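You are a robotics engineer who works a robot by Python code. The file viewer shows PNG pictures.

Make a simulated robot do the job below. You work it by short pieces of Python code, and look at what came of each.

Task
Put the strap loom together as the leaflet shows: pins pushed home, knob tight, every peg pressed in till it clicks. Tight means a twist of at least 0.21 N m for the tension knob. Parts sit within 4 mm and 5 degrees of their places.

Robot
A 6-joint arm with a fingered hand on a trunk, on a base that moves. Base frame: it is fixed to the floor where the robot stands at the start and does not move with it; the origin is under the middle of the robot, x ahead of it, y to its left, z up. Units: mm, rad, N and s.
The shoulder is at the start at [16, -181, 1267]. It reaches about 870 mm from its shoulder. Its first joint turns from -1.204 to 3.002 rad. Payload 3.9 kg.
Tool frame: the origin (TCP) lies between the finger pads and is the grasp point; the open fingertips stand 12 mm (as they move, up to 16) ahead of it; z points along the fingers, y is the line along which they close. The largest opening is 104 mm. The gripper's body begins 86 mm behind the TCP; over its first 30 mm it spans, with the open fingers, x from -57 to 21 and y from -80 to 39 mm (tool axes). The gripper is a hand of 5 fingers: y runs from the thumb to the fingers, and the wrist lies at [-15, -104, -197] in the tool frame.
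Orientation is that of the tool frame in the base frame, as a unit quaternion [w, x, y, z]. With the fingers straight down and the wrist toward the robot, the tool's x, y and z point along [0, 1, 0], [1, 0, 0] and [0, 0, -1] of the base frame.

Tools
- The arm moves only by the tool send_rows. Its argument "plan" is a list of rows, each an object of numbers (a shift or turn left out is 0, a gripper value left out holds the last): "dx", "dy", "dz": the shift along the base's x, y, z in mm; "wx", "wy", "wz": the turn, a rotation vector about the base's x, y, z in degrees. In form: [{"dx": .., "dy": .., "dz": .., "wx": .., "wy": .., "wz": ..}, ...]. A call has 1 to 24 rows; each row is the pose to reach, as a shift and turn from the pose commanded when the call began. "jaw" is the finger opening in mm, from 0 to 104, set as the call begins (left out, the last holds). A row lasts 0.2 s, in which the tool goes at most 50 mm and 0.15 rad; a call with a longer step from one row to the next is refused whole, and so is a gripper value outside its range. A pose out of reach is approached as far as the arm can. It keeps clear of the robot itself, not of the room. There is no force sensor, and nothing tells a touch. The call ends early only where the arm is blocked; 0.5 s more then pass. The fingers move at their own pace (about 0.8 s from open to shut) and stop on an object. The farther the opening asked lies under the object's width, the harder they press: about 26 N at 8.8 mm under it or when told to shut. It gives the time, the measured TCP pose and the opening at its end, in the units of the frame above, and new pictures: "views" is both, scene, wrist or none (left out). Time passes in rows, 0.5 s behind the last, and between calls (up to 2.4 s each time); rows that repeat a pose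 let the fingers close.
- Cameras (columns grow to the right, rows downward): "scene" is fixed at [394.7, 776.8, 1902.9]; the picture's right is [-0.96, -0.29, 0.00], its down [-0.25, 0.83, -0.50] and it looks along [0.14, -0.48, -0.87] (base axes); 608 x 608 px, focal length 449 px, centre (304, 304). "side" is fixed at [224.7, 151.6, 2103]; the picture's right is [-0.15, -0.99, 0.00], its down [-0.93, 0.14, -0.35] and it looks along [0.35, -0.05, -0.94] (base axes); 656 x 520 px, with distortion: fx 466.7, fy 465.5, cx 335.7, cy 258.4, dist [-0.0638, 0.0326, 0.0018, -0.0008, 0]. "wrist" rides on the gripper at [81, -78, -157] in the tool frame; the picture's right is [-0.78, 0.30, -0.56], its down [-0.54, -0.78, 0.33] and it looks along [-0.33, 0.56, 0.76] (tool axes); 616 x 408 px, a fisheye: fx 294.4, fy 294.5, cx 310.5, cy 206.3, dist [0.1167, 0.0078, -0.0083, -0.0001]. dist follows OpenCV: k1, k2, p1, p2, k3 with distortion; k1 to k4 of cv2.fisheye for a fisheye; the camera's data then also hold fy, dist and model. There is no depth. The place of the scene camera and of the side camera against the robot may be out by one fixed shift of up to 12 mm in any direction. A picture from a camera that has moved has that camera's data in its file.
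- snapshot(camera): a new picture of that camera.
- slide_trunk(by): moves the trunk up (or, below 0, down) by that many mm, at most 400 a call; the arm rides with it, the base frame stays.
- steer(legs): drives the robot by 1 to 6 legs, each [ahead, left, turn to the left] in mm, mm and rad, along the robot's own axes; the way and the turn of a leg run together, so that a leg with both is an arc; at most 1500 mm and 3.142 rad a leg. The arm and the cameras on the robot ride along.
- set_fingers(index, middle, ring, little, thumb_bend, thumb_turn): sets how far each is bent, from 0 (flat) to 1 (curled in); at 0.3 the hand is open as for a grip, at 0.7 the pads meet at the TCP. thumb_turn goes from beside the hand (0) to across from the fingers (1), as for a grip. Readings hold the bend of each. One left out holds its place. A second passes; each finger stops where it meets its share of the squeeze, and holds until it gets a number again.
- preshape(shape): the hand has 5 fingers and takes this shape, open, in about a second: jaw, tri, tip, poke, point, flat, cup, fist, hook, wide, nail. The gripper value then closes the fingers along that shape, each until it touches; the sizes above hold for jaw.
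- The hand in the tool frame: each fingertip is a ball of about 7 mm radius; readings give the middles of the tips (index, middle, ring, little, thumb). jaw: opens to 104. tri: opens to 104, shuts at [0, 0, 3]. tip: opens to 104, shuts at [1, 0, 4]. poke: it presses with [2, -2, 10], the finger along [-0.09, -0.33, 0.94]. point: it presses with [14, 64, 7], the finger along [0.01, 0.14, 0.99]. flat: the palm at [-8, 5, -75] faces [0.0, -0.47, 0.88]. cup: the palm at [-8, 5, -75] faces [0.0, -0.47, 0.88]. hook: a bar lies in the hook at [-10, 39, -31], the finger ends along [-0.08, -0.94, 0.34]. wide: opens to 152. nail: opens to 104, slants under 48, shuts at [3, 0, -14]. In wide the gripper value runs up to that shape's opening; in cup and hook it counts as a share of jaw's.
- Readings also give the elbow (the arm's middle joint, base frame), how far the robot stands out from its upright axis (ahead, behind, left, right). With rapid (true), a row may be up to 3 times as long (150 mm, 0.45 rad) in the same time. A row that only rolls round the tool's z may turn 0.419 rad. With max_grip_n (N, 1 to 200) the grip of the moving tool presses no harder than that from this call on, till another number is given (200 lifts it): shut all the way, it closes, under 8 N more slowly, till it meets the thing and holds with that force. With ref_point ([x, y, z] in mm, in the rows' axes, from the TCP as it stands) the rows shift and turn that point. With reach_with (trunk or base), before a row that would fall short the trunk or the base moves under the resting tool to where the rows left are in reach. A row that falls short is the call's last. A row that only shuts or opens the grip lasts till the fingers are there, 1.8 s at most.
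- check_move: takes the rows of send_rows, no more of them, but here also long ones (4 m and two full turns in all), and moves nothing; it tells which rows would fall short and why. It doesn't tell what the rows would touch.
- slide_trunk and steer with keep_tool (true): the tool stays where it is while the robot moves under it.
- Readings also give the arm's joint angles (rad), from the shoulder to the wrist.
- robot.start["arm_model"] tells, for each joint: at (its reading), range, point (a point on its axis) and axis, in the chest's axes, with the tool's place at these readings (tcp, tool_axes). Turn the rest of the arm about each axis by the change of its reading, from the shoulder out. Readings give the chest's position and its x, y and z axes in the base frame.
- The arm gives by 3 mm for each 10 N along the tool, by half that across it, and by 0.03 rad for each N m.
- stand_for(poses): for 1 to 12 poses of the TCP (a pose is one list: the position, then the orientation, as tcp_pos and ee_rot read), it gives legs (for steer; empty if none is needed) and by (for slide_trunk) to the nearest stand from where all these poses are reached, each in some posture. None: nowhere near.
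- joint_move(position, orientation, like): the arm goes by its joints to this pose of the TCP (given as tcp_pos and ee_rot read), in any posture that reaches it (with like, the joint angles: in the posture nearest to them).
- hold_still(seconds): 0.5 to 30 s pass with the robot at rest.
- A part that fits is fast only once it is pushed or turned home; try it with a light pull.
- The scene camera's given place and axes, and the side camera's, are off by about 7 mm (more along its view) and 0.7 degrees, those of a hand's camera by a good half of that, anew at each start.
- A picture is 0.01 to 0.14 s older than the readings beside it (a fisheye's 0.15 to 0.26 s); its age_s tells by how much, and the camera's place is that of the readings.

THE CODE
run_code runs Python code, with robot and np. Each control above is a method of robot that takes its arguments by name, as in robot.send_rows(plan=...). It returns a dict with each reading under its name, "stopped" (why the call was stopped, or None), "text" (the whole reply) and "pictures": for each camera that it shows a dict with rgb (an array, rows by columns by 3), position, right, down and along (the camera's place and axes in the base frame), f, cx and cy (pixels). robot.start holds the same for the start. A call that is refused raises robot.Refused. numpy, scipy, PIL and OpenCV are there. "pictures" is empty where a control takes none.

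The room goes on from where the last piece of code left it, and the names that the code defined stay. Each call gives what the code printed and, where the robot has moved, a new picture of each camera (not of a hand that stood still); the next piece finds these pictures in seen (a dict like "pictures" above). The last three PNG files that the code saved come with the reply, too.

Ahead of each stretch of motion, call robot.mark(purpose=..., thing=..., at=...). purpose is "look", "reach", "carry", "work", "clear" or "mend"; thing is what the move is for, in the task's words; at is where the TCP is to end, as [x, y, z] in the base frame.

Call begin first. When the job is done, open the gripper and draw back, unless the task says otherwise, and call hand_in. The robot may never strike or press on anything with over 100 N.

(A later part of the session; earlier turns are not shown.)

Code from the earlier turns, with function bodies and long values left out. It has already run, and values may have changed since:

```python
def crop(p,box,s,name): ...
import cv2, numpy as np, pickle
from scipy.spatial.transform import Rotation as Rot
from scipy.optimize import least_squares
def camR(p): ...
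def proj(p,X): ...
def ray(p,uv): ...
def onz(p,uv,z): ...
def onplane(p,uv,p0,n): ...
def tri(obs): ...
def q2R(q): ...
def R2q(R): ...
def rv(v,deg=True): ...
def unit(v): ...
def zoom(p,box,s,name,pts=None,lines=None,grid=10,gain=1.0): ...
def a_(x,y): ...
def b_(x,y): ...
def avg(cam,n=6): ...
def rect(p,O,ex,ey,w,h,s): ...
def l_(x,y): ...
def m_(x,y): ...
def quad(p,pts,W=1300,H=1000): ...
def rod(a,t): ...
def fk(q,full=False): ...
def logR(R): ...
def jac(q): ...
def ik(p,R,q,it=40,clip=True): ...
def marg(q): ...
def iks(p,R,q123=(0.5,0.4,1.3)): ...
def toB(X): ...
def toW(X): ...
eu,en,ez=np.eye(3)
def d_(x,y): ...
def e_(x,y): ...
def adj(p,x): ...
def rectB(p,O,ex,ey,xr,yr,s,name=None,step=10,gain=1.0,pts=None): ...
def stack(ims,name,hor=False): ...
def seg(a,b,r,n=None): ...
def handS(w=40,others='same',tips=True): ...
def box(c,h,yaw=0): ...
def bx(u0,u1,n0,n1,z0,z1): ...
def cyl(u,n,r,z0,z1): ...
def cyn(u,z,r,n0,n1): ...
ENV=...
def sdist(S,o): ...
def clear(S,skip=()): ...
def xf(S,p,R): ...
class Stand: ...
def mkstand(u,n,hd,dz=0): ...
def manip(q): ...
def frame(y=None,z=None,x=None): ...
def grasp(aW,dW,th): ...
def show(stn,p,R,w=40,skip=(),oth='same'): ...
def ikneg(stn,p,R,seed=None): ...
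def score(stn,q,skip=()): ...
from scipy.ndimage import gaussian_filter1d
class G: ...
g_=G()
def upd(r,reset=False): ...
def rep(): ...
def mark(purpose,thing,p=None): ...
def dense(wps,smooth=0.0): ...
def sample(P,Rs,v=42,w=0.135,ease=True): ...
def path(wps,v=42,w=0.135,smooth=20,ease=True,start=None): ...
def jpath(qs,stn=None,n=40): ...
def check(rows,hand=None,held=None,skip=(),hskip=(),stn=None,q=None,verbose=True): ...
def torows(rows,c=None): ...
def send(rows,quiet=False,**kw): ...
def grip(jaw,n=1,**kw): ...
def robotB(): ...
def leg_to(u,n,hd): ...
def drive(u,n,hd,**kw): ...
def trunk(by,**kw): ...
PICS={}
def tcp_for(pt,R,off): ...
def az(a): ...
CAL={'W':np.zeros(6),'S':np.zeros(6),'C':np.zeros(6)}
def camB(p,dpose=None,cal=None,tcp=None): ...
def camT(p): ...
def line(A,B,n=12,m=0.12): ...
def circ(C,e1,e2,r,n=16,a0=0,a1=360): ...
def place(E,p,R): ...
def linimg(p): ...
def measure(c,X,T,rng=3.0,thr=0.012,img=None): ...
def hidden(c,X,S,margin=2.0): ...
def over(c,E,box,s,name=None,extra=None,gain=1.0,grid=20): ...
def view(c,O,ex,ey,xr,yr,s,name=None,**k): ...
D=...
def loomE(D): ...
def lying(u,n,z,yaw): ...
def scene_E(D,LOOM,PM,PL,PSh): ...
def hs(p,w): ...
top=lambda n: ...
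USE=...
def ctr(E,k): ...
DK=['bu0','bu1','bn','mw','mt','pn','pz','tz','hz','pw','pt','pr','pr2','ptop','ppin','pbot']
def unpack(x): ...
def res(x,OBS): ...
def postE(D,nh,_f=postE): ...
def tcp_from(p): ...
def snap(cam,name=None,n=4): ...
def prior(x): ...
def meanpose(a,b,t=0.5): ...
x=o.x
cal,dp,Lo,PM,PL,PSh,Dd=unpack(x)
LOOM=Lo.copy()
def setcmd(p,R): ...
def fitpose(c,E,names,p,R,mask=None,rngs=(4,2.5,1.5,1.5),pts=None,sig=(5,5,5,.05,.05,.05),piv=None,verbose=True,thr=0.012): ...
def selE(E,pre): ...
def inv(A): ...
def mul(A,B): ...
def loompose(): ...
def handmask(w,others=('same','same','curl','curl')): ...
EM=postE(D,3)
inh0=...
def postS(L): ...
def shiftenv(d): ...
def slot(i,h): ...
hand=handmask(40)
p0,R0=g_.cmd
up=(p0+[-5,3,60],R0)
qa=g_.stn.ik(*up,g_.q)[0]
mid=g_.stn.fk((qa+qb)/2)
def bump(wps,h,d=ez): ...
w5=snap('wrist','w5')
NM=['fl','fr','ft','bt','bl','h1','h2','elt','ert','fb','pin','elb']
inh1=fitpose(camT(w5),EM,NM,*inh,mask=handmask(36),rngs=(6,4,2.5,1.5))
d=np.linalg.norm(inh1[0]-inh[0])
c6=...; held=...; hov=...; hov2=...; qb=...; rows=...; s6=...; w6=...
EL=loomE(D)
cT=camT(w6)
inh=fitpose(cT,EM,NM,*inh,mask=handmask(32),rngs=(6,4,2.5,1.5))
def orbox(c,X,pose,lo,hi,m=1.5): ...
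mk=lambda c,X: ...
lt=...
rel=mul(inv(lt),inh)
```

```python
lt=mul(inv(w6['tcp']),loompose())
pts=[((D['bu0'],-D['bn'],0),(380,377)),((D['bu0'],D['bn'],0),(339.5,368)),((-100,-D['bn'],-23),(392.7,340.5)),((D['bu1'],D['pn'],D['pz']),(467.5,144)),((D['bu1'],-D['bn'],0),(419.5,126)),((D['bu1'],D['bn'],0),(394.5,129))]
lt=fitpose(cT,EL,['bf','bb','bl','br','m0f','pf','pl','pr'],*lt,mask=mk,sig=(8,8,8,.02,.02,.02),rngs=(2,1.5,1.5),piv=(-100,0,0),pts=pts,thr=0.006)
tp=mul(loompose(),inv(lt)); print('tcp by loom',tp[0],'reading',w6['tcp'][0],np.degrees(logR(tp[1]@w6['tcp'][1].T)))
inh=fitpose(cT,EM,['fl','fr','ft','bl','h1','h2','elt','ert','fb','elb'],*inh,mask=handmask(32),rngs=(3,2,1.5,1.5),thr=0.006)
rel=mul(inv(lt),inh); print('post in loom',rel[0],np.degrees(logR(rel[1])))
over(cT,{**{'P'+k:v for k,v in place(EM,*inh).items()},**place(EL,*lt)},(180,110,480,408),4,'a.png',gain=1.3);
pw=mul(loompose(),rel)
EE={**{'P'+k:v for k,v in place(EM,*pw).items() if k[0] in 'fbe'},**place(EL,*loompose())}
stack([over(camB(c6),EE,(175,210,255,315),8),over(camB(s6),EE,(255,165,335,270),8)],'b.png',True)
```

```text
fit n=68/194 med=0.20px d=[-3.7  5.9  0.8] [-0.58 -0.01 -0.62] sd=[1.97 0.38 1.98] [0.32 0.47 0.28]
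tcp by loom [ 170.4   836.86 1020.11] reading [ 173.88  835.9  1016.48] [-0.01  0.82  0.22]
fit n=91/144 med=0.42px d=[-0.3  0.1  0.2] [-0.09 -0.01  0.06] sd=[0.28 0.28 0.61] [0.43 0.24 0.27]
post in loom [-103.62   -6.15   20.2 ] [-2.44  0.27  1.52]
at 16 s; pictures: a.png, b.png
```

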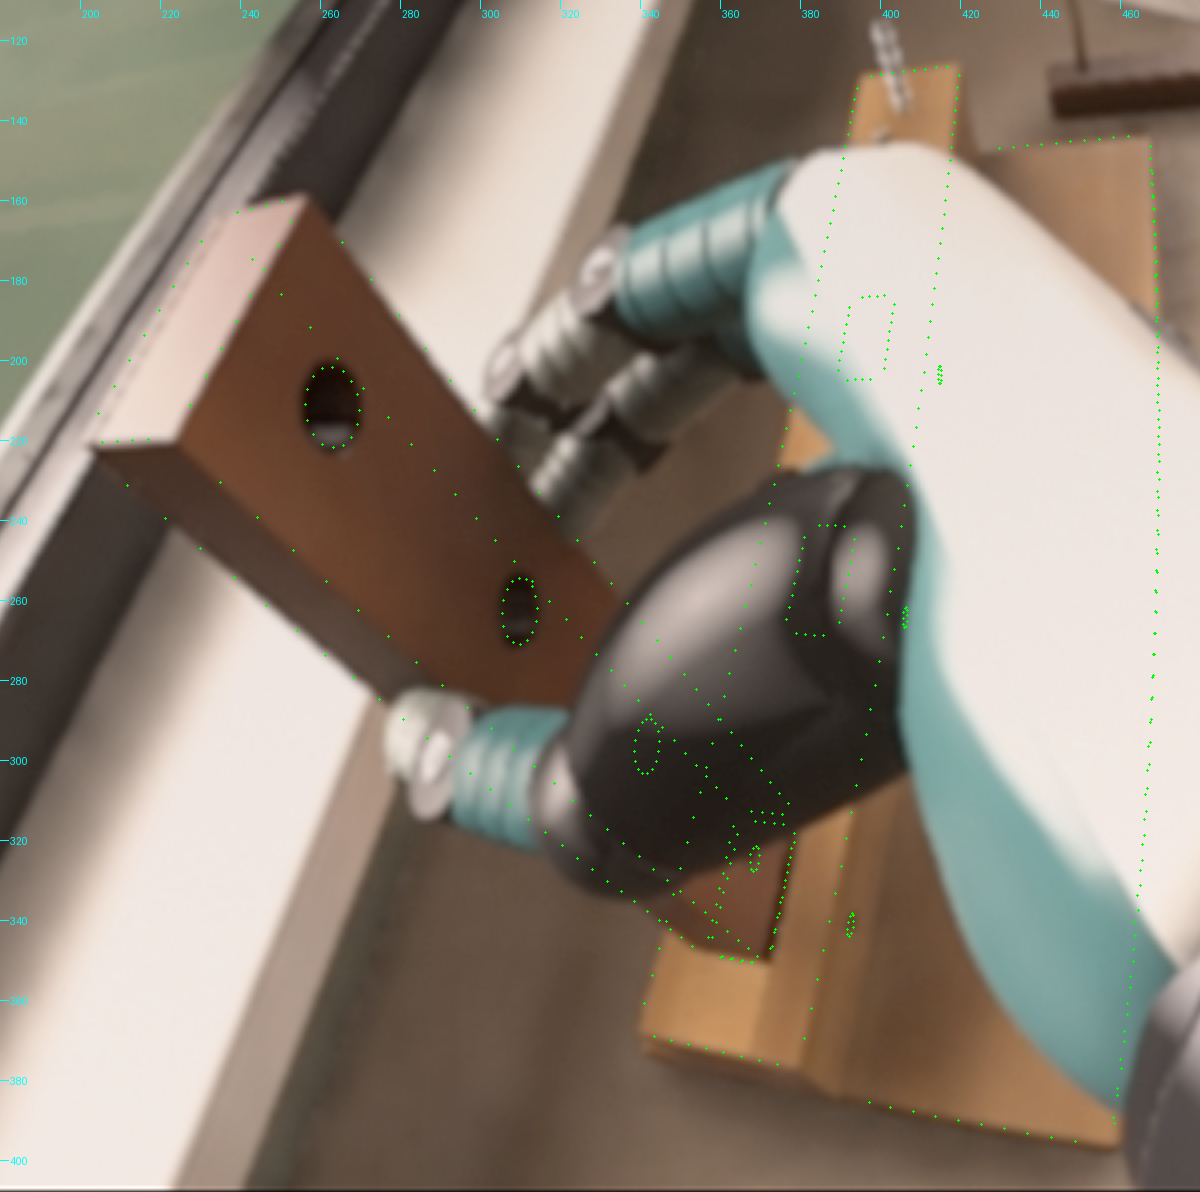

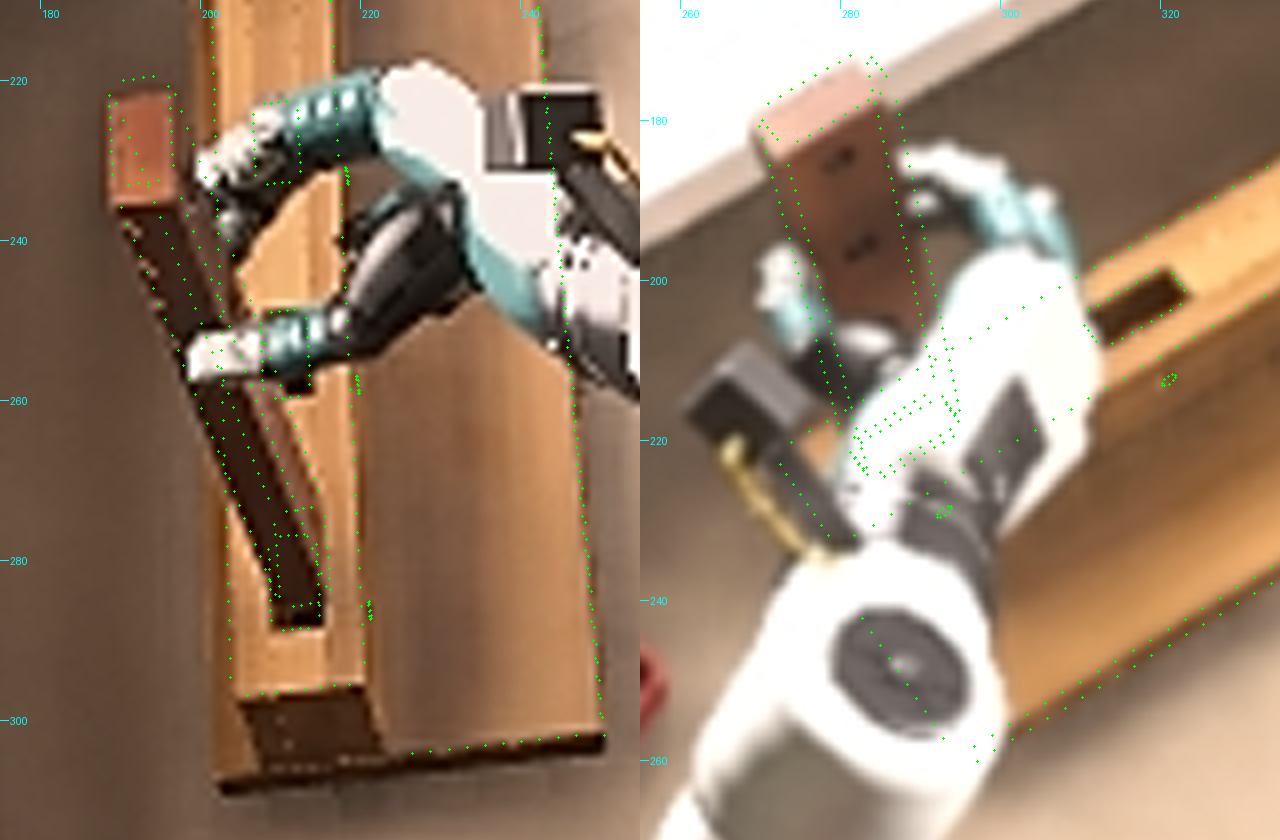

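```python
ba=r'''
def limg(p,g):
    k='img%.1f'%g
    if k not in p:
        p[k]=(p['rgb'].astype(np.float32)/255)**g
    return p[k]
def meas2(c,X,T,rng,g=2.2,thr=0.008):
    """find the edge in the plain picture, then refine it in linear light"""
    uv,nr,ok=measure(c,X,T,rng,thr)
    if g==1: return uv,nr,ok
    im=(c['rgb'].astype(np.float32)/255)**g; s=np.arange(-3,3.01,0.25); t=np.c_[nr[:,1],-nr[:,0]]; pr=0
    for k in(-0.7,0,0.7):
        P=uv[:,None,:]+nr[:,None,:]*s[None,:,None]+t[:,None,:]*k
        pr=pr+cv2.remap(im,P[...,0].astype(np.float32),P[...,1].astype(np.float32),cv2.INTER_CUBIC)/3
    gr=np.linalg.norm(gaussian_filter1d(pr,2.0,axis=1,order=1,mode='nearest'),axis=2); k=np.arange(len(gr)); i=np.full(len(gr),12)
    for _ in range(6): i=np.clip(i+(gr[k,i+1]>gr[k,i]).astype(int)-(gr[k,i-1]>gr[k,i]).astype(int),2,len(s)-3)
    a,b,d=gr[k,i-1],gr[k,i],gr[k,i+1]; o=s[i]+0.25*np.clip(0.5*(a-d)/np.minimum(a-2*b+d,-1e-12),-1,1)
    return uv+nr*o[:,None],nr,ok&(np.abs(o)<1.4)
def pinks(p):
    """centres of whole pink peg heads"""
    im=p['rgb'].astype(np.float32); r,g,b=im[...,0],im[...,1],im[...,2]
    m=((b-g)>-1)&(r>120)&((r-g)>22)
    n,lab,stt,cen=cv2.connectedComponentsWithStats(m.astype(np.uint8)); return [(cen[i].round(1),stt[i,4]) for i in range(1,n) if stt[i,4]>15]
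'''
open('ba.py','w').write(ba); exec(ba)
# edge bias test: sizes in plain and in linear light
for g in(1,1.6,2.2):
    cal,dp,Lo,a,b,c_,Dd=unpack(x); E=scene_E(Dd,Lo,a,b,c_); OBS={}
    for k in USE:
        c=camB(PICS[k],dp.get(k),cal); names=selE(E,USE[k]); X=np.vstack([E[n][0] for n in names]); T=np.vstack([E[n][1] for n in names])
        uv,nr,ok=meas2(c,X,T,1.5,g)
        if k[0]=='w': ok&=~hidden(c,X,xf(handS(55 if k=='w2' else 104),*c['tcpc']),4)
        OBS[k]=(names,uv,nr,ok)
    o=least_squares(res,x,args=(OBS,),loss='soft_l1',f_scale=0.4,x_scale='jac'); Dd=unpack(o.x)[-1]
    i=len(prior(x)); md={}
    for k in USE: n=OBS[k][3].sum(); md[k]=round(float(np.median(np.abs(o.fun[i:i+n]))*0.8),3); i+=n
    print(g,round(o.cost,1),md,{k:round(float(Dd[k]),1) for k in DK},o.x[:6]*[1,1,1,57,57,57],o.x[36:40])
zoom(w6,(430,0,616,240),5,'a.png',grid=20)
zoom(PICS['w0'],(140,70,330,230),6,'b.png',grid=20);
```

```text
1 62.5 {'w0': 0.166, 'w1': 0.12, 'w2': 0.187, 's0': 0.091, 'c0': 0.133} {'bu0': -144.6, 'bu1': 255.1, 'bn': 22.9, 'mw': 19.8, 'mt': 8.4, 'pn': -99.3, 'pz': -50.1, 'tz': -65.8, 'hz': -23.0, 'pw': 20.0, 'pt': 17.5, 'pr': 5.4, 'pr2': 3.1, 'ptop': 20.1, 'ppin': 69.0, 'pbot': 24.4} [-1.41  1.41 -2.71  0.1  -0.18  0.06] [273.6  842.99 848.06   0.58]
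1.6 49.1 {'w0': 0.105, 'w1': 0.094, 'w2': 0.128, 's0': 0.074, 'c0': 0.118} {'bu0': -144.3, 'bu1': 254.6, 'bn': 22.4, 'mw': 20.3, 'mt': 9.0, 'pn': -99.0, 'pz': -50.1, 'tz': -66.5, 'hz': -23.0, 'pw': 20.0, 'pt': 18.1, 'pr': 5.9, 'pr2': 3.3, 'ptop': 19.9, 'ppin': 69.0, 'pbot': 24.2} [-1.68  0.88 -2.03  0.04 -0.17  0.09] [274.05 842.57 848.03   0.56]
2.2 49.6 {'w0': 0.103, 'w1': 0.096, 'w2': 0.108, 's0': 0.068, 'c0': 0.127} {'bu0': -144.0, 'bu1': 254.2, 'bn': 22.0, 'mw': 20.7, 'mt': 9.5, 'pn': -98.6, 'pz': -50.0, 'tz': -67.1, 'hz': -23.0, 'pw': 20.0, 'pt': 18.7, 'pr': 6.2, 'pr2': 3.4, 'ptop': 19.8, 'ppin': 69.0, 'pbot': 24.1} [-1.89  0.56 -1.71  0.02 -0.18  0.11] [274.37 842.27 848.05   0.54]
at 16 s; pictures: a.png, b.png
```

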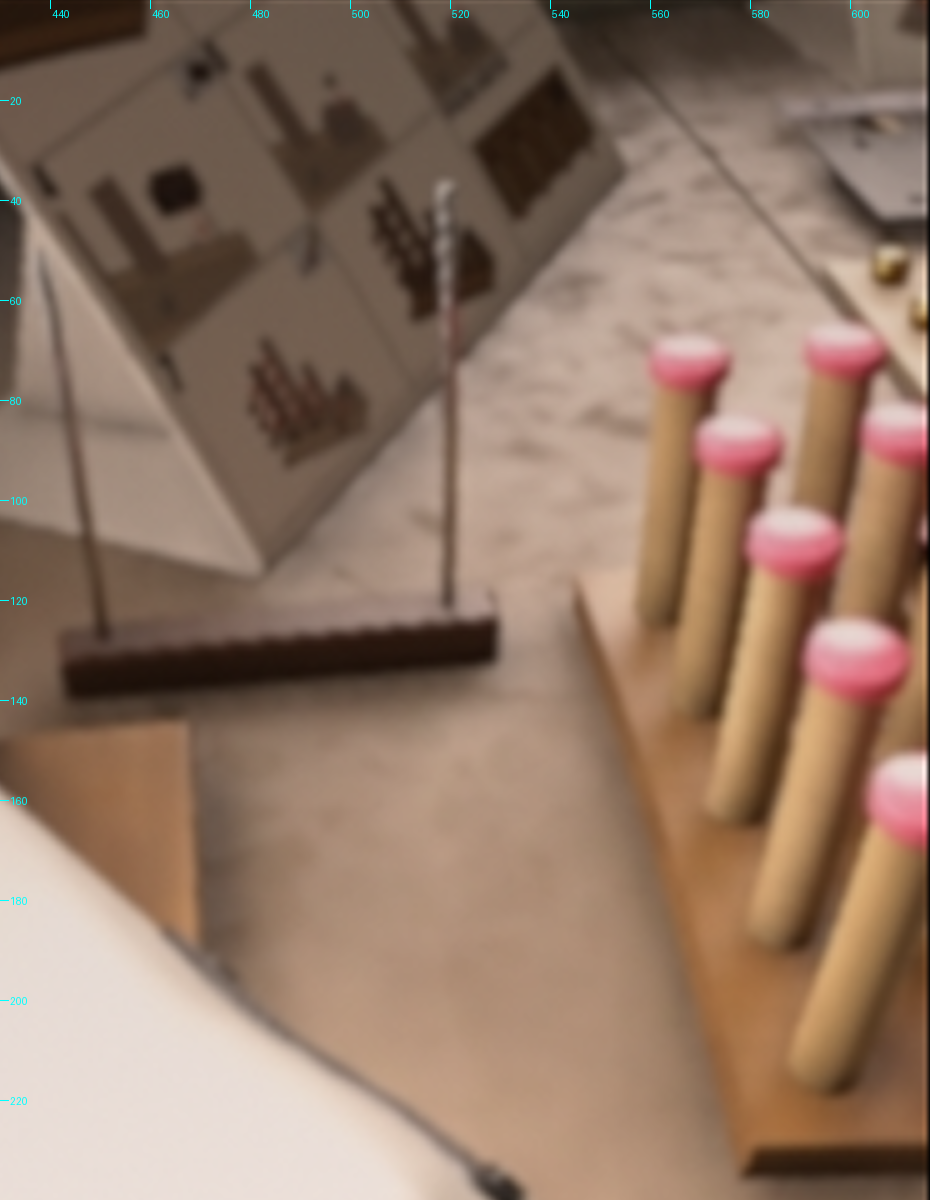

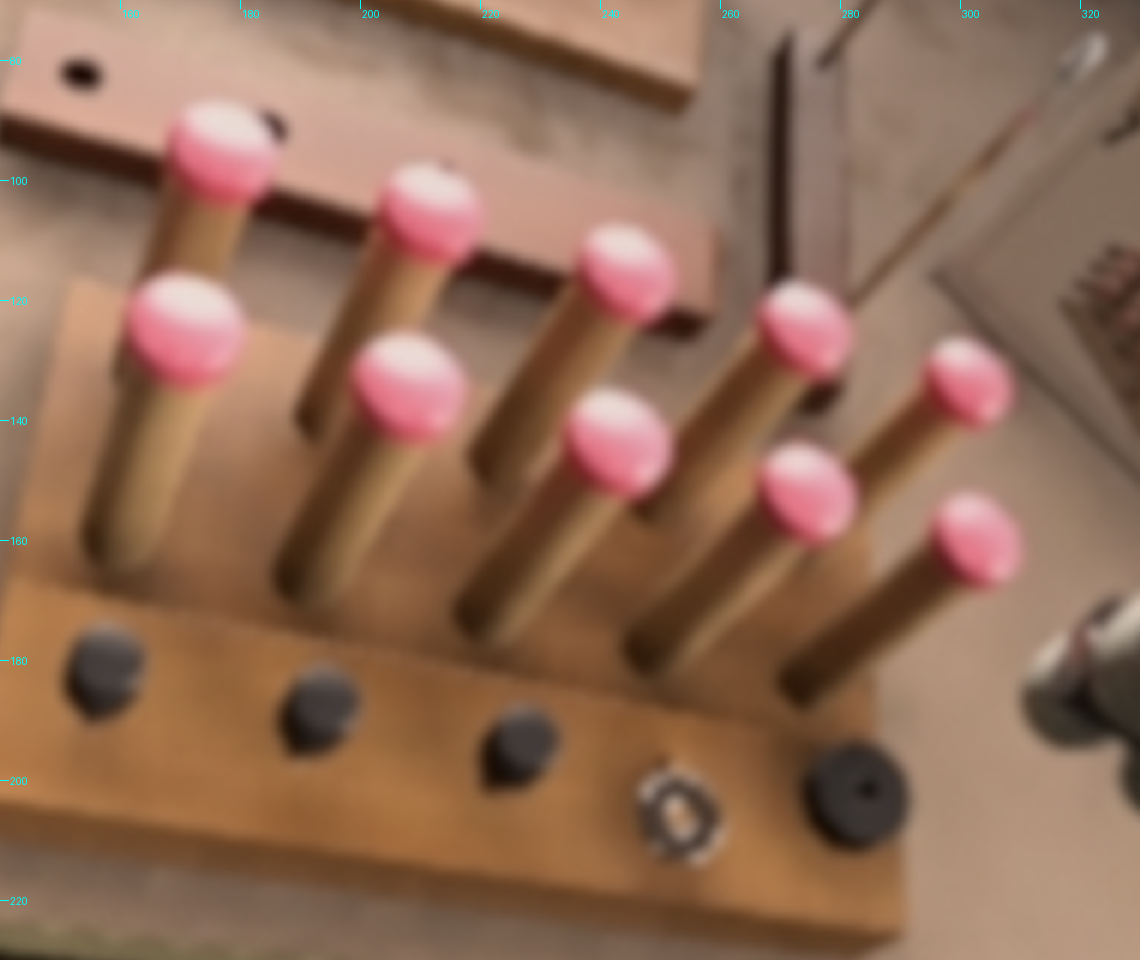

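```python
ba2=r'''
def perp(a):
    a=unit(a); e1=unit(np.cross(a,[0.3,0.2,0.9] if abs(a[2])<0.8 else [1,0.1,0])); return e1,np.cross(a,e1)
def ellip(cp,C,a,r,h,n=20):
    """outline of a spheroid (axis a, radii r,r,h) seen from cp"""
    a=unit(a); M=r*np.eye(3)+(h-r)*np.outer(a,a); v=np.linalg.solve(M,cp-C); L=np.linalg.norm(v); v=v/L
    e1=unit(np.cross(v,a+1e-4)); e2=np.cross(v,e1); X,T=circ(v/L,e1,e2,np.sqrt(1-1/L**2),n)
    T=T@M; return C+X@M,T/np.linalg.norm(T,axis=1)[:,None]
def cylsil(cp,A,B,r,n=10,m=0.1):
    a=unit(B-A); v=cp-A; v=v-a*(v@a); L=np.linalg.norm(v); v=v/L; e=np.cross(a,v); k=r/L; out=[]
    for s in(-1,1):
        o=r*(v*k+s*e*np.sqrt(1-k*k)); out.append(line(A+o,B+o,n,m))
    return out
def cat(L): return np.vstack([l[0] for l in L]),np.vstack([l[1] for l in L])
class BA:
    def __init__(s): s.v={}; s.m={}; s.sg={}; s.obs=[]
    def par(s,k,v,sg,mean=None):
        v=np.atleast_1d(np.array(v,float)); s.v[k]=v.copy(); s.m[k]=v.copy() if mean is None else v*0+mean; s.sg[k]=v*0+sg
    def add(s,name,camf,edgef,mask=None,w=1.0,pts=None): s.obs.append(dict(name=name,cam=camf,edge=edgef,mask=mask,w=w,pts=pts))
    def resid(s,o,v):
        c=o['cam'](v)
        if o['pts'] is not None: return ((proj(c,o['edge'](v,c))-o['pts'])*o['w']/0.6).ravel()
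        X=o['edge'](v,c)[0][o['ok']]
        return ((proj(c,X)-o['uv'])*o['nr']).sum(1)*o['w']/0.6 if len(X) else np.zeros(0)
    def solve(s,free=None,rngs=(2.5,1.5,1.5),verbose=True,only=None,thr=0.008):
        free=free or list(s.v); obs=[o for o in s.obs if only is None or o['name'] in only]
        class Rec(dict):
            def __getitem__(q,k): q.used.add(k); return dict.__getitem__(q,k)
        ix={};n=0
        for k in free: ix[k]=slice(n,n+len(s.v[k])); n+=len(s.v[k])
        sg=np.concatenate([s.sg[k] for k in free]); mean=np.concatenate([s.m[k] for k in free])
        for rng in rngs:
            for o in obs:
                if o['pts'] is None:
                    c=o['cam'](s.v); X,T=o['edge'](s.v,c); uv,nr,ok=meas2(c,X,T,rng,1.9,thr)
                    if o['mask'] is not None: ok&=~o['mask'](s.v,c,X)
                    o['ok'],o['uv'],o['nr']=ok,uv[ok],nr[ok]
            for it in range(4):
                H=np.diag(1/sg**2); x=np.concatenate([s.v[k] for k in free]); b=(x-mean)/sg**2
                for o in obs:
                    v=Rec(s.v); v.used=set(); r=s.resid(o,v); o['r']=r
                    if it==0 or 'J' not in o:
                        J=np.zeros((len(r),n))
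                        for k in v.used:
                            if k in ix:
                                for i in range(len(s.v[k])):
                                    h=min(s.sg[k][i],1)*1e-2; v2=dict(s.v); v2[k]=s.v[k].copy(); v2[k][i]+=h; J[:,ix[k].start+i]=(s.resid(o,v2)-r)/h
                        o['J']=J
                    J=o['J']; wt=1/np.sqrt(1+(r/0.5)**2) if (it<2 or o['pts'] is not None) else 1/(1+(r/0.8)**2)
                    H+=J.T@(J*wt[:,None]); b+=J.T@(r*wt)
                x=x-np.linalg.solve(H,b)
                for k in free: s.v[k]=x[ix[k]].copy()
        sd=np.sqrt(np.diag(np.linalg.inv(H))); s.sd={k:sd[ix[k]] for k in free}
        if verbose: print(' '.join('%s:%d/%.2f'%(o['name'],len(o['r']),np.median(np.abs(o['r']))*0.6/o['w'] if len(o['r']) else -1) for o in obs))
    def pr(s,*ks):
        for k in ks:
            f=np.array([1,1,1,57.3,57.3,57.3]) if len(s.v[k])==6 else 1
            print(k,(s.v[k]*f).round(2),'+-',(s.sd[k]*f).round(2) if k in s.sd else '')
    def draw(s,names,box,sc,name=None,gain=1.0):
        os_=[o for o in s.obs if o['name'] in names]; c=os_[0]['cam'](s.v); E={}; ex=[]
        for o in os_:
            if o['pts'] is None:
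                X,T=o['edge'](s.v,c); m=np.zeros(len(X),bool) if o['mask'] is None else o['mask'](s.v,c,X)
                if (~m).any(): E[o['name']]=(X[~m],T[~m])
            else: ex+=list(proj(c,o['edge'](s.v,c)))
        return over(c,E,box,sc,name,extra=ex,gain=gain)
def p6(x): return x[:3].copy(),rv(x[3:],False)
def x6(P): return np.r_[P[0],Rot.from_matrix(P[1]).as_rotvec()]
def p4(x): return x[:3].copy(),rod(ez,np.radians(x[3]))
def pick(E,names,P):
    X,T=cat([E[k] for k in selE(E,names)]); return X@P[1].T+P[0],T@P[1].T
S6=lambda a,b:np.r_[[a]*3,[np.radians(b)]*3]
'''
open('ba2.py','w').write(ba2); exec(ba2)
B=BA(); DK=['bu0','bu1','bn','mw','mt','pn','pz','tz','hz','pw','pt','pr','pr2','ptop','ppin','pbot']
D.update(bu0=-144.2,bu1=254.4,bn=22.2,mw=20.5,mt=9.3,pn=-98.8,pz=-50,tz=-66.5,pw=20,pt=18,pr=6.1,pr2=3.3,ptop=20,ppin=69,pbot=24)
B.par('D',[D[k] for k in DK],1.0); B.sg['D'][[DK.index('pw'),DK.index('pt')]]=0.1
B.par('W',CAL['W'],S6(2.5,.3),0); B.par('S',CAL['S'],S6(7,.45),0); B.par('C',CAL['C'],S6(7,.45),0)
B.par('loom',LOOM,20); B.par('PM',PM,20); B.par('PL',PL,20); B.par('PS',PSh,20); B.par('rack',[372.5,523.5,891,0.4],20); B.par('head',[12.5,7.5],2)
B.par('st0',np.zeros(4),[2,2,.5,.1]); B.par('st1',np.zeros(4),[2,2,.5,.1])
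def Dv(v): d=dict(D); d.update(zip(DK,v['D'])); return d
def wcam(k,stk,base):
    B.par('d'+k,np.zeros(6),S6(.7,.1)); p=PICS[k]; base=np.array([base[0],base[1],0])
    def f(v):
        s=v[stk]; Rz=rod(ez,np.radians(s[3])); d=v['d'+k]
        return camB(p,cal={'W':v['W']},tcp=(base+Rz@(p['tcp'][0]-base)+s[:3]+d[:3],rv(d[3:],False)@Rz@p['tcp'][1]))
    return f
def fcam(k):
    n='S' if k[0]=='s' else 'C'; return lambda v:camB(PICS[k],cal={n:v[n]})
def eL(names): return lambda v,c:pick(loomE(Dv(v)),names,p4(v['loom']))
def eP(key,nh,names):
    def f(v,c):
        d=Dv(v); P_=v[key]; return pick(postE(d,nh),names,lying(P_[0],P_[1],v['loom'][2]+d['tz']+d['pt']/2,P_[2]))
    return f
def pegpos(v,j,i): P=p4(v['rack']); return P[0]+P[1]@np.array([50.*i,50.*j,0])
def eH(ids): return lambda v,c:cat([ellip(c['position'],pegpos(v,j,i),ez,*v['head'],n=12) for j,i in ids])
def hm(w): return lambda v,c,X:hidden(c,X,xf(handmask(w,['same']*4 if w>100 else ('same','same','curl','curl')),*c['tcpc']),3)
CAMS={'w0':wcam('w0','st0',(0,0)),**{k:wcam(k,'st1',(37,107)) for k in('w1','w2','w3','w6')},**{k:fcam(k) for k in('s0','c0','s6','c6')}}
USE['w3']=['Lbf','Lpf','Lpfb','Lm2*','Lh2','Mfl','Mfr','Mft','Mbt','Mbl','Mh1','Mh2','Melt','Mert','Mfb']
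for k,L in USE.items():
    mk_=hm({'w0':104,'w1':104}.get(k,55)) if k[0]=='w' else None
    B.add(k+'L',CAMS[k],eL([n[1:] for n in L if n[0]=='L']),mk_)
    for ch,key,nh in(('M','PM',3),('G','PL',4),('S','PS',2)):
        nm=[n[1:] for n in L if n[0]==ch]
        if nm: B.add(k+ch,CAMS[k],eP(key,nh,nm),mk_)
ALLP=[(j,i) for j in range(2) for i in range(5)]
for k in('w0','s0','c0'): B.add(k+'H',CAMS[k],eH(ALLP),w=0.7)
for k in('w0','w1','w2'): B.v['d'+k]=PICS[k]['dpose'].copy()
B.v['dw3']=np.array([-.5,-.5,1.5,0,0,0])
B.add('w0p',CAMS['w0'],lambda v,c:np.array([pegpos(v,0,0),pegpos(v,1,0),pegpos(v,0,4),pegpos(v,1,4)]),pts=np.array([(171,124.7),(177,95.3),(302.6,159.8),(301.2,133.6)]))
B.solve(['rack'],only=['w0p'],rngs=(1,)); B.solve(rngs=(3,2,1.5))
B.pr('W','loom','rack','head','st0','st1'); print(dict(zip(DK,B.v['D'].round(1))))
B.add('w6p',CAMS['w6'],lambda v,c:np.vstack([[pegpos(v,1,4),pegpos(v,1,3),pegpos(v,1,2),pegpos(v,1,1),pegpos(v,0,4)],np.array([a for a,b in pts])@p4(v['loom'])[1].T+v['loom'][:3]]),pts=np.array([(567.6,72.6),(577.5,89.3),(588.6,108.6),(601.2,131.8),(598.6,70.3)]+[b for a,b in pts]))
B.solve(['dw6','st1','W'],only=['w6p'],rngs=(1,1)); B.pr('dw6','st1','W'); print((B.obs[-1]['r']*0.6).reshape(-1,2).T)
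```

```text
w0p:8/0.05
w0L:184/0.09 w0M:24/0.21 w1L:136/0.09 w1M:39/0.07 w1G:147/0.09 w1S:47/0.11 w2L:156/0.12 w2M:115/0.10 s0L:247/0.06 s0M:58/0.14 s0G:74/0.10 s0S:42/0.09 c0L:208/0.12 c0M:130/0.13 c0G:160/0.12 c0S:99/0.12 w3L:81/0.10 w3M:99/0.17 w0H:113/0.18 s0H:119/0.10 c0H:119/0.18 w0p:8/0.67
W [-1.15 -0.27 -1.57  0.04 -0.32  0.15] +- [1.37 1.83 1.68 0.09 0.07 0.14]
loom [274.16 842.61 847.35   0.52] +- [2.21 2.28 1.79 0.15]
rack [372.98 524.   894.55   0.5 ] +- [1.88 2.27 1.78 0.19]
head [11.87  2.97] +- [0.15 1.01]
st0 [-0.06 -0.94 -0.04  0.01] +- [1.62 1.52 0.47 0.08]
st1 [-0.82  0.97  0.07 -0.02] +- [1.59 1.51 0.47 0.08]
{'bu0': np.float64(-144.2), 'bu1': np.float64(254.4), 'bn': np.float64(22.2), 'mw': np.float64(20.6), 'mt': np.float64(9.3), 'pn': np.float64(-98.9), 'pz': np.float64(-49.9), 'tz': np.float64(-66.6), 'hz': np.float64(-23.8), 'pw': np.float64(20.0), 'pt': np.float64(18.0), 'pr': np.float64(6.1), 'pr2': np.float64(3.4), 'ptop': np.float64(19.9), 'ppin': np.float64(69.0), 'pbot': np.float64(23.5)}
w6p:22/0.31
dw6 [-0.13  0.02  0.01 -0.05  0.02 -0.  ] +- [0.69 0.69 0.68 0.1  0.1  0.1 ]
st1 [-1.04  0.18  0.01  0.03] +- [1.67 1.67 0.49 0.09]
W [ 0.3  -1.61  0.19  0.14 -0.44  0.18] +- [1.43 1.81 1.83 0.17 0.2  0.17]
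[[ 0.04  0.01 -0.08 -0.47  0.08 -0.09 -0.49  0.37 -0.07  0.83  0.56]
 [-0.28 -0.46 -0.17  0.06 -0.29  0.08 -0.33  0.52  0.51  0.64  0.81]]
at 16 s; pictures: none, as the robot has not moved
```

```python
B.par('head',[12.1,7.3],0.1)
B.par('hp',x6(mul(loompose(),rel))+[-1,0,-2,0,0,0],S6(10,4))
def eHeld(key,nh,names): return lambda v,c:pick(postE(Dv(v),nh),names,p6(v[key]))
def boxm(key,L): return lambda v,c,X:orbox(c,X,p6(v[key]),[-20,-9,0],[20,9,L],1.0)
def OR(*fs): return lambda v,c,X:np.any([f(v,c,X) for f in fs],0)
def hm2(k,w,m=4): return lambda v,c,X:hidden(c,X,xf(handmask(w),*CAMS[k](v)['tcpc']),m)
B.add('w6L',CAMS['w6'],eL(['bf','bb','bl','br','m0f','pf','pl','pr']),OR(hm(32),boxm('hp',223)))
B.add('w6H',CAMS['w6'],eH([(1,4),(1,3),(1,2),(1,1),(0,4)]),w=0.7)
B.add('w6P',CAMS['w6'],eHeld('hp',3,['fl','fr','ft','bl','h1','h2','elt','ert','fb','elb']),hm(32))
B.add('c6P',CAMS['c6'],eHeld('hp',3,['ft','bt','elt','ert','bl','fr']),hm2('w6',32))
B.add('s6P',CAMS['s6'],eHeld('hp',3,['ft','elt','ert','bt','fr','bl']),hm2('w6',32))
B.add('c6L',CAMS['c6'],eL(['bl','m0l','pl']))
B.solve(rngs=(3,2,1.5,1.5))
B.pr('W','loom','rack','st0','st1','dw6','dw3','dw2','dw1','dw0','hp')
rel=mul(inv(p4(B.v['loom'])),p6(B.v['hp'])); print('post in loom',rel[0],np.degrees(logR(rel[1])))
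B.draw(['w6L','w6P','w6H'],(180,50,616,408),2.8,'a.png',gain=1.3)
stack([B.draw(['c6P','c6L'],(175,210,255,315),8),B.draw(['s6P'],(255,165,335,270),8)],'b.png',True)
```

```text
w0L:185/0.09 w0M:24/0.20 w1L:141/0.10 w1M:39/0.13 w1G:147/0.11 w1S:47/0.11 w2L:156/0.13 w2M:119/0.18 s0L:247/0.06 s0M:58/0.13 s0G:74/0.11 s0S:42/0.09 c0L:208/0.13 c0M:130/0.15 c0G:160/0.13 c0S:100/0.12 w3L:38/0.80 w3M:94/0.27 w0H:113/0.35 s0H:119/0.16 c0H:118/0.41 w0p:8/0.42 w6p:22/0.28 w6L:66/0.15 w6H:48/0.43 w6P:88/0.23 c6P:68/0.14 s6P:40/0.15 c6L:22/0.18
W [-2.23 -1.34 -1.44  0.09 -0.26  0.13] +- [0.73 0.81 1.11 0.07 0.06 0.1 ]
loom [274.5  841.49 848.19   0.51] +- [1.8  1.63 1.13 0.12]
rack [373.86 523.26 892.94   0.46] +- [1.63 1.62 1.15 0.16]
st0 [ 0.27 -1.29  0.12 -0.  ] +- [1.5  1.49 0.47 0.08]
st1 [-1.23  1.41 -0.08 -0.  ] +- [1.47 1.45 0.46 0.08]
dw6 [-0.35 -0.15 -0.04 -0.04  0.    0.01] +- [0.64 0.63 0.59 0.08 0.08 0.07]
dw3 [ 0.11 -0.07 -0.51 -0.26 -0.05  0.07] +- [0.46 0.44 0.46 0.08 0.09 0.08]
dw2 [ 0.33  0.03 -0.24  0.19  0.14 -0.09] +- [0.45 0.43 0.45 0.08 0.07 0.07]
dw1 [-0.24  0.36  0.64  0.09 -0.15 -0.04] +- [0.61 0.54 0.48 0.08 0.07 0.06]
dw0 [ 0.03 -0.16  0.23  0.07  0.08  0.03] +- [0.68 0.68 0.61 0.07 0.07 0.08]
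hp [170.77 835.7  864.21  -2.59  -0.48   1.93] +- [1.81 1.66 1.25 0.14 0.11 0.36]
post in loom [-103.77   -4.86   16.02] [-2.59 -0.47  1.42]
at 16 s; pictures: a.png, b.png
```

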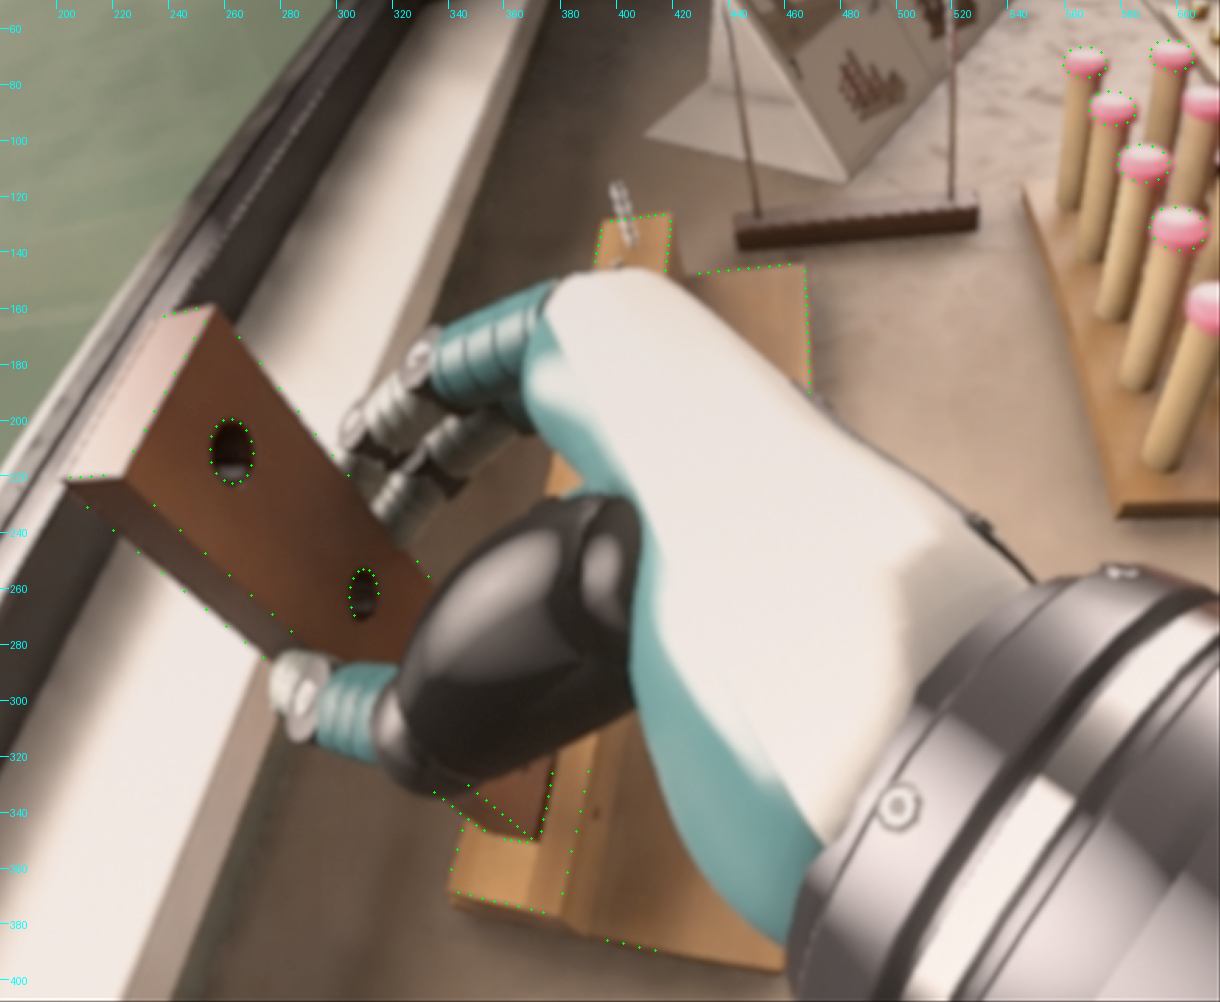

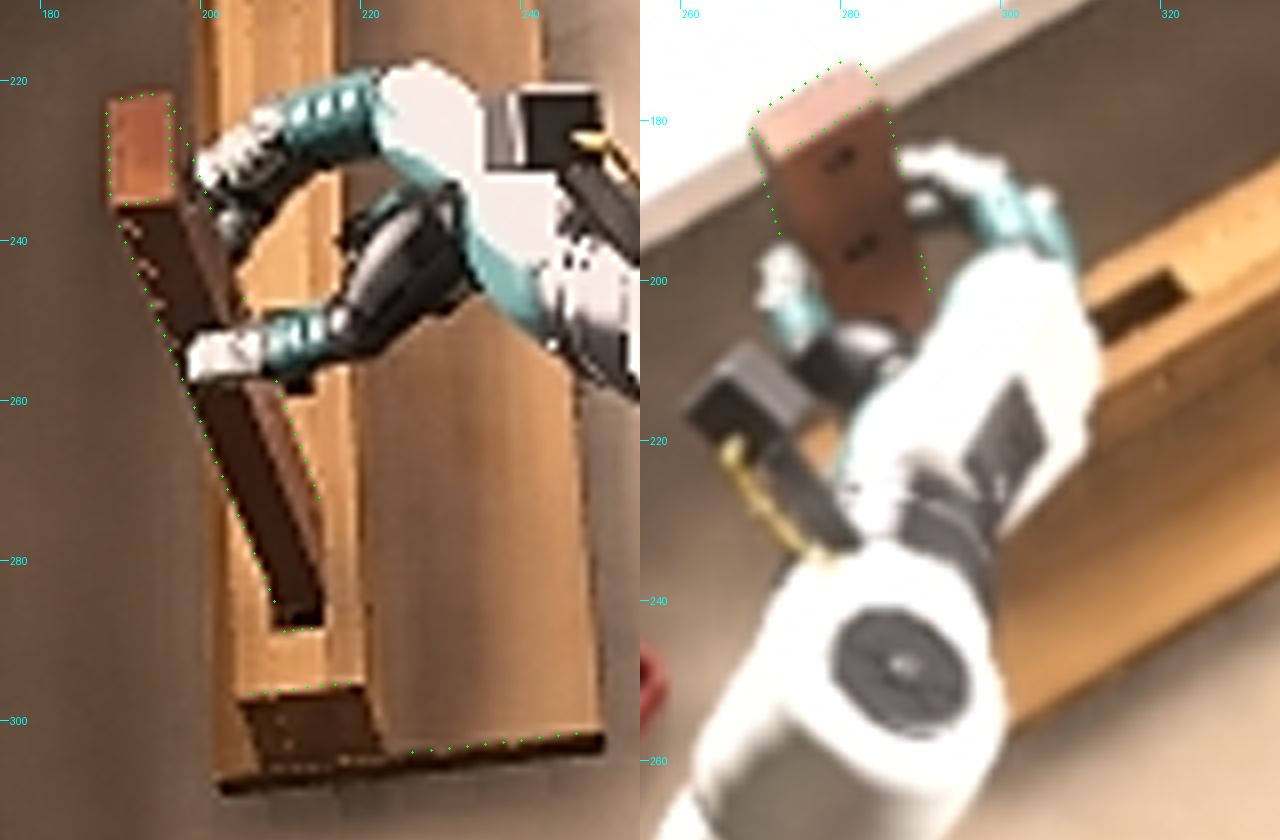

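```python
def commit():
    global LOOM
    for k in 'WSC': CAL[k]=B.v[k].copy()
    LOOM=B.v['loom'].copy(); D.update(Dv(B.v))
commit()
def corrected(now,target): return mul(mul(target,inv(now)),g_.cmd)
pw=p6(B.v['hp']); tg=slot(0,3.5)
send(path([corrected(pw,tg)],v=8,w=0.03))
w7=snap('wrist','w7'); s7=snap('side','s7'); c7=snap('scene','c7')
def newview(n,stk,base,guess,nh,L,w,wl,wp,cp,sp,heads=(),sig=S6(2,1.5)):
    k='w%d'%n; key='hp%d'%n; CAMS[k]=wcam(k,stk,base); B.par(key,x6(guess),sig); names=[]
    def add(nm,*a,**kw): B.add(nm,*a,**kw); names.append(nm)
    add(k+'L',CAMS[k],eL(wl),OR(hm(w),boxm(key,L)))
    if heads: add(k+'H',CAMS[k],eH(heads),w=0.4)
    add(k+'P',CAMS[k],eHeld(key,nh,wp),hm(w))
    for ch,nm in(('c',cp),('s',sp)):
        if nm:
            CAMS[ch+str(n)]=fcam(ch+str(n)); add(ch+str(n)+'P',CAMS[ch+str(n)],eHeld(key,nh,nm),hm2(k,w))
    B.solve([key,'d'+k],only=names,rngs=(3,2,1.5,1.5)); B.pr('d'+k,key)
    rel=mul(inv(loompose()),p6(B.v[key])); print('post in loom',rel[0],np.degrees(logR(rel[1]))); return p6(B.v[key])
pw=newview(7,'st1',(37,107),tg,3,223,32,['bf','bb','bl','br','pf','pl','pr'],['fl','fr','ft','bl','h1','h2','elt','ert','fb','elb'],['ft','bt','elt','ert','bl','fr','elb'],['ft','elt','ert','bt','fr','bl'],[(1,4),(1,3),(1,2),(1,1),(0,4)])
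stack([B.draw(['w7L','w7P'],(320,300,410,400),7,gain=1.5),zoom(w7,(320,300,410,400),7,None,gain=1.5)],'a.png',True)
stack([B.draw(['c7P'],(190,260,235,305),13),zoom(c7,(190,260,235,305),13,None,gain=1.5)],'b.png',True)
```

```text
t=17.3 tcp=[ 177.9  834.8 1002.9] err=[-0.1  1.3  0.1] [-0.15 -0.36  0.18]deg open=31.2 q=[ 0.53  0.02  1.27 -1.06 -1.18  2.46] stop=None
w7L:70/0.21 w7H:35/0.75 w7P:87/0.21 c7P:71/0.17 s7P:42/0.17
dw7 [-0.97 -1.35  0.88 -0.16 -0.05  0.1 ] +- [0.2  0.24 0.35 0.06 0.05 0.04]
hp7 [174.09 841.66 851.9    0.21  -0.01   0.41] +- [0.29 0.28 0.41 0.1  0.09 0.33]
post in loom [-100.4     1.07    3.71] [ 0.21 -0.01 -0.1 ]
at 17 s; pictures: scene, wrist, side, a.png, b.png
```

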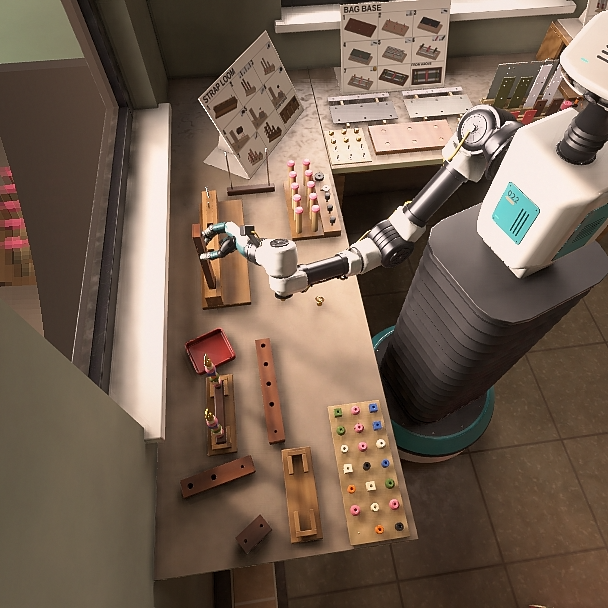

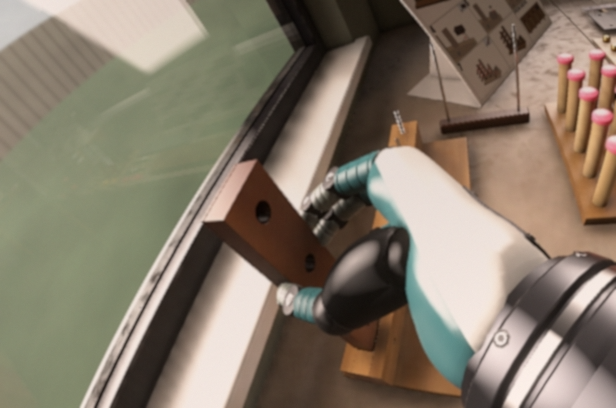

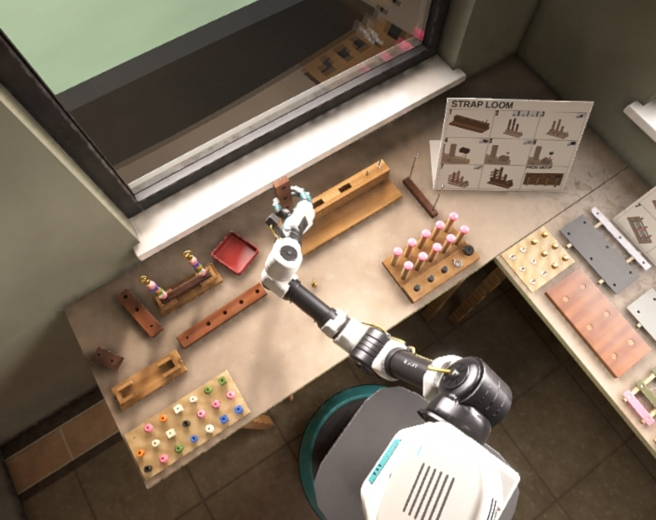

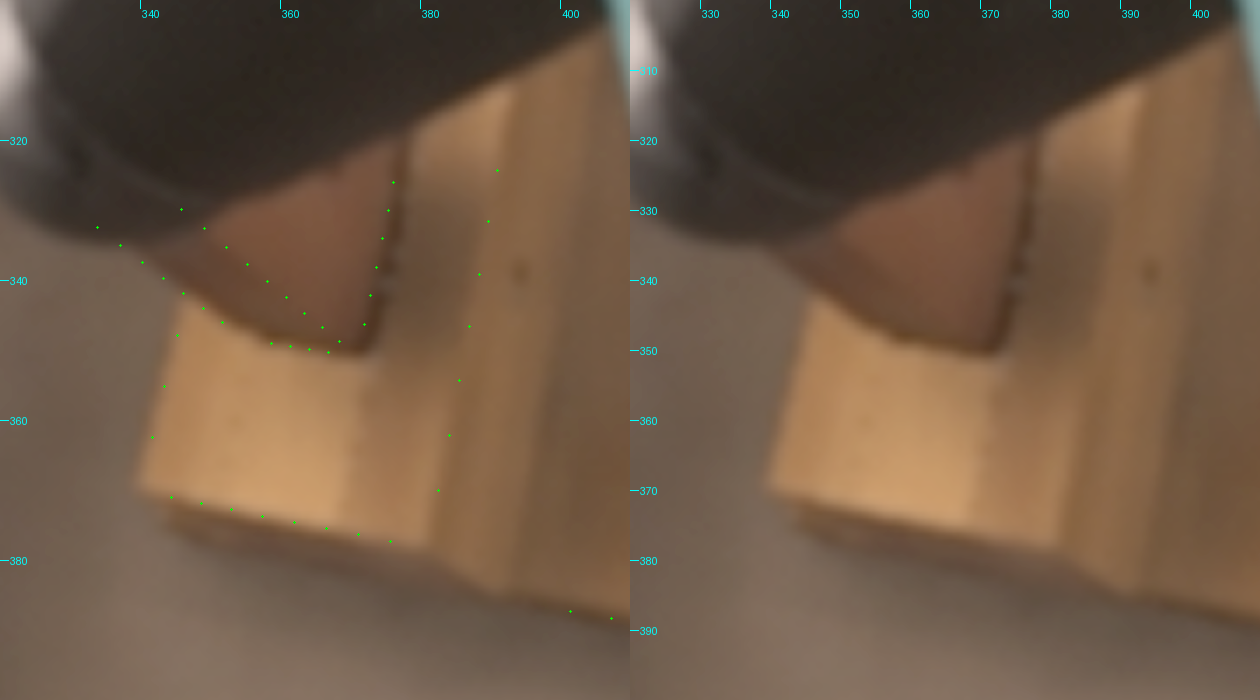

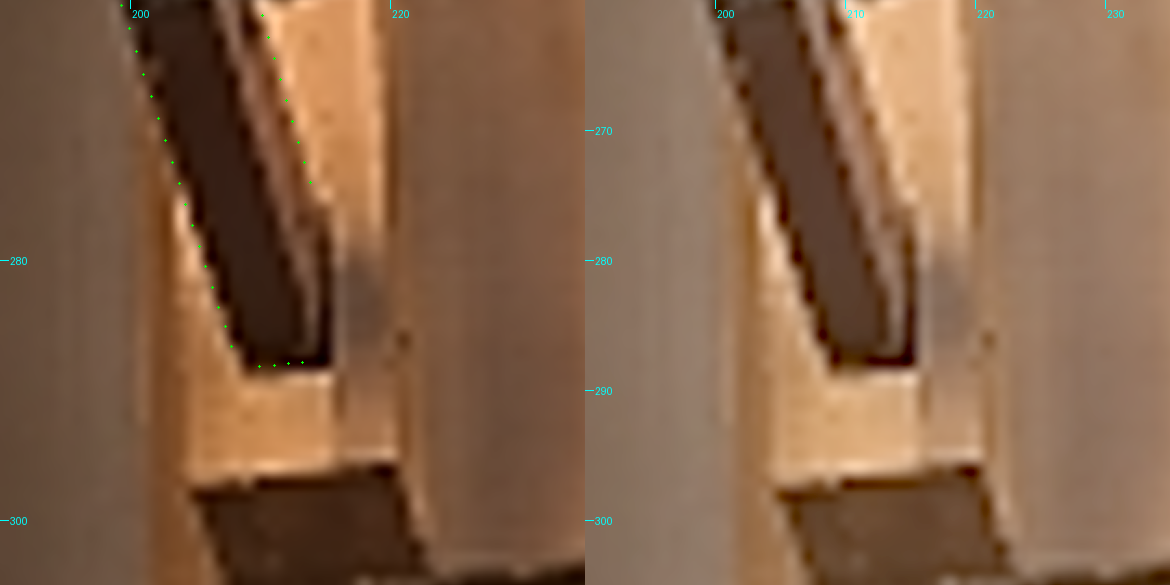

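```python
rows=[corrected(pw,slot(0,h)) for h in(2.5,0,-3,-8)]
send(rows)
w8=snap('wrist','w8'); s8=snap('side','s8'); c8=snap('scene','c8')
pw=newview(8,'st1',(37,107),slot(0,-7),3,223,32,['bf','bb','bl','br','pf','pl','pr'],['fl','fr','ft','bl','h1','h2','elt','ert'],['ft','bt','elt','ert'],['ft','elt','ert','bt','fr','bl'],[(1,4),(1,3),(1,2),(1,1),(0,4)],sig=S6(4,1.5))
print(mul(inv(CAMS['w8'](B.v)['tcpc']),pw)[0],mul(inv(CAMS['w7'](B.v)['tcpc']),p6(B.v['hp7']))[0])
stack([zoom(w8,(320,300,410,400),6,None,gain=1.5),zoom(c8,(190,260,235,305),13,None,gain=1.5)],'a.png',True)
```

```text
t=18.8 tcp=[180.2 833.9 991.9] err=[1.7 0.9 0.8] [-0.07 -0.24  0.13]deg open=31.2 q=[ 0.52  0.02  1.25 -1.07 -1.16  2.49] stop=None
w8L:74/0.13 w8H:46/0.41 w8P:81/0.24 c8P:24/0.14 s8P:42/0.13
dw8 [-0.11 -0.39  0.78 -0.02 -0.02 -0.02] +- [0.19 0.25 0.36 0.06 0.05 0.04]
hp8 [174.99 840.4  840.19  -0.25  -0.05   0.49] +- [0.45 0.74 0.44 0.21 0.13 0.36]
post in loom [-99.52  -0.2   -8.  ] [-0.25 -0.05 -0.03]
[-134.63   -1.6    70.92] [-134.26   -1.55   72.8 ]
at 19 s; pictures: scene, wrist, side, a.png
```

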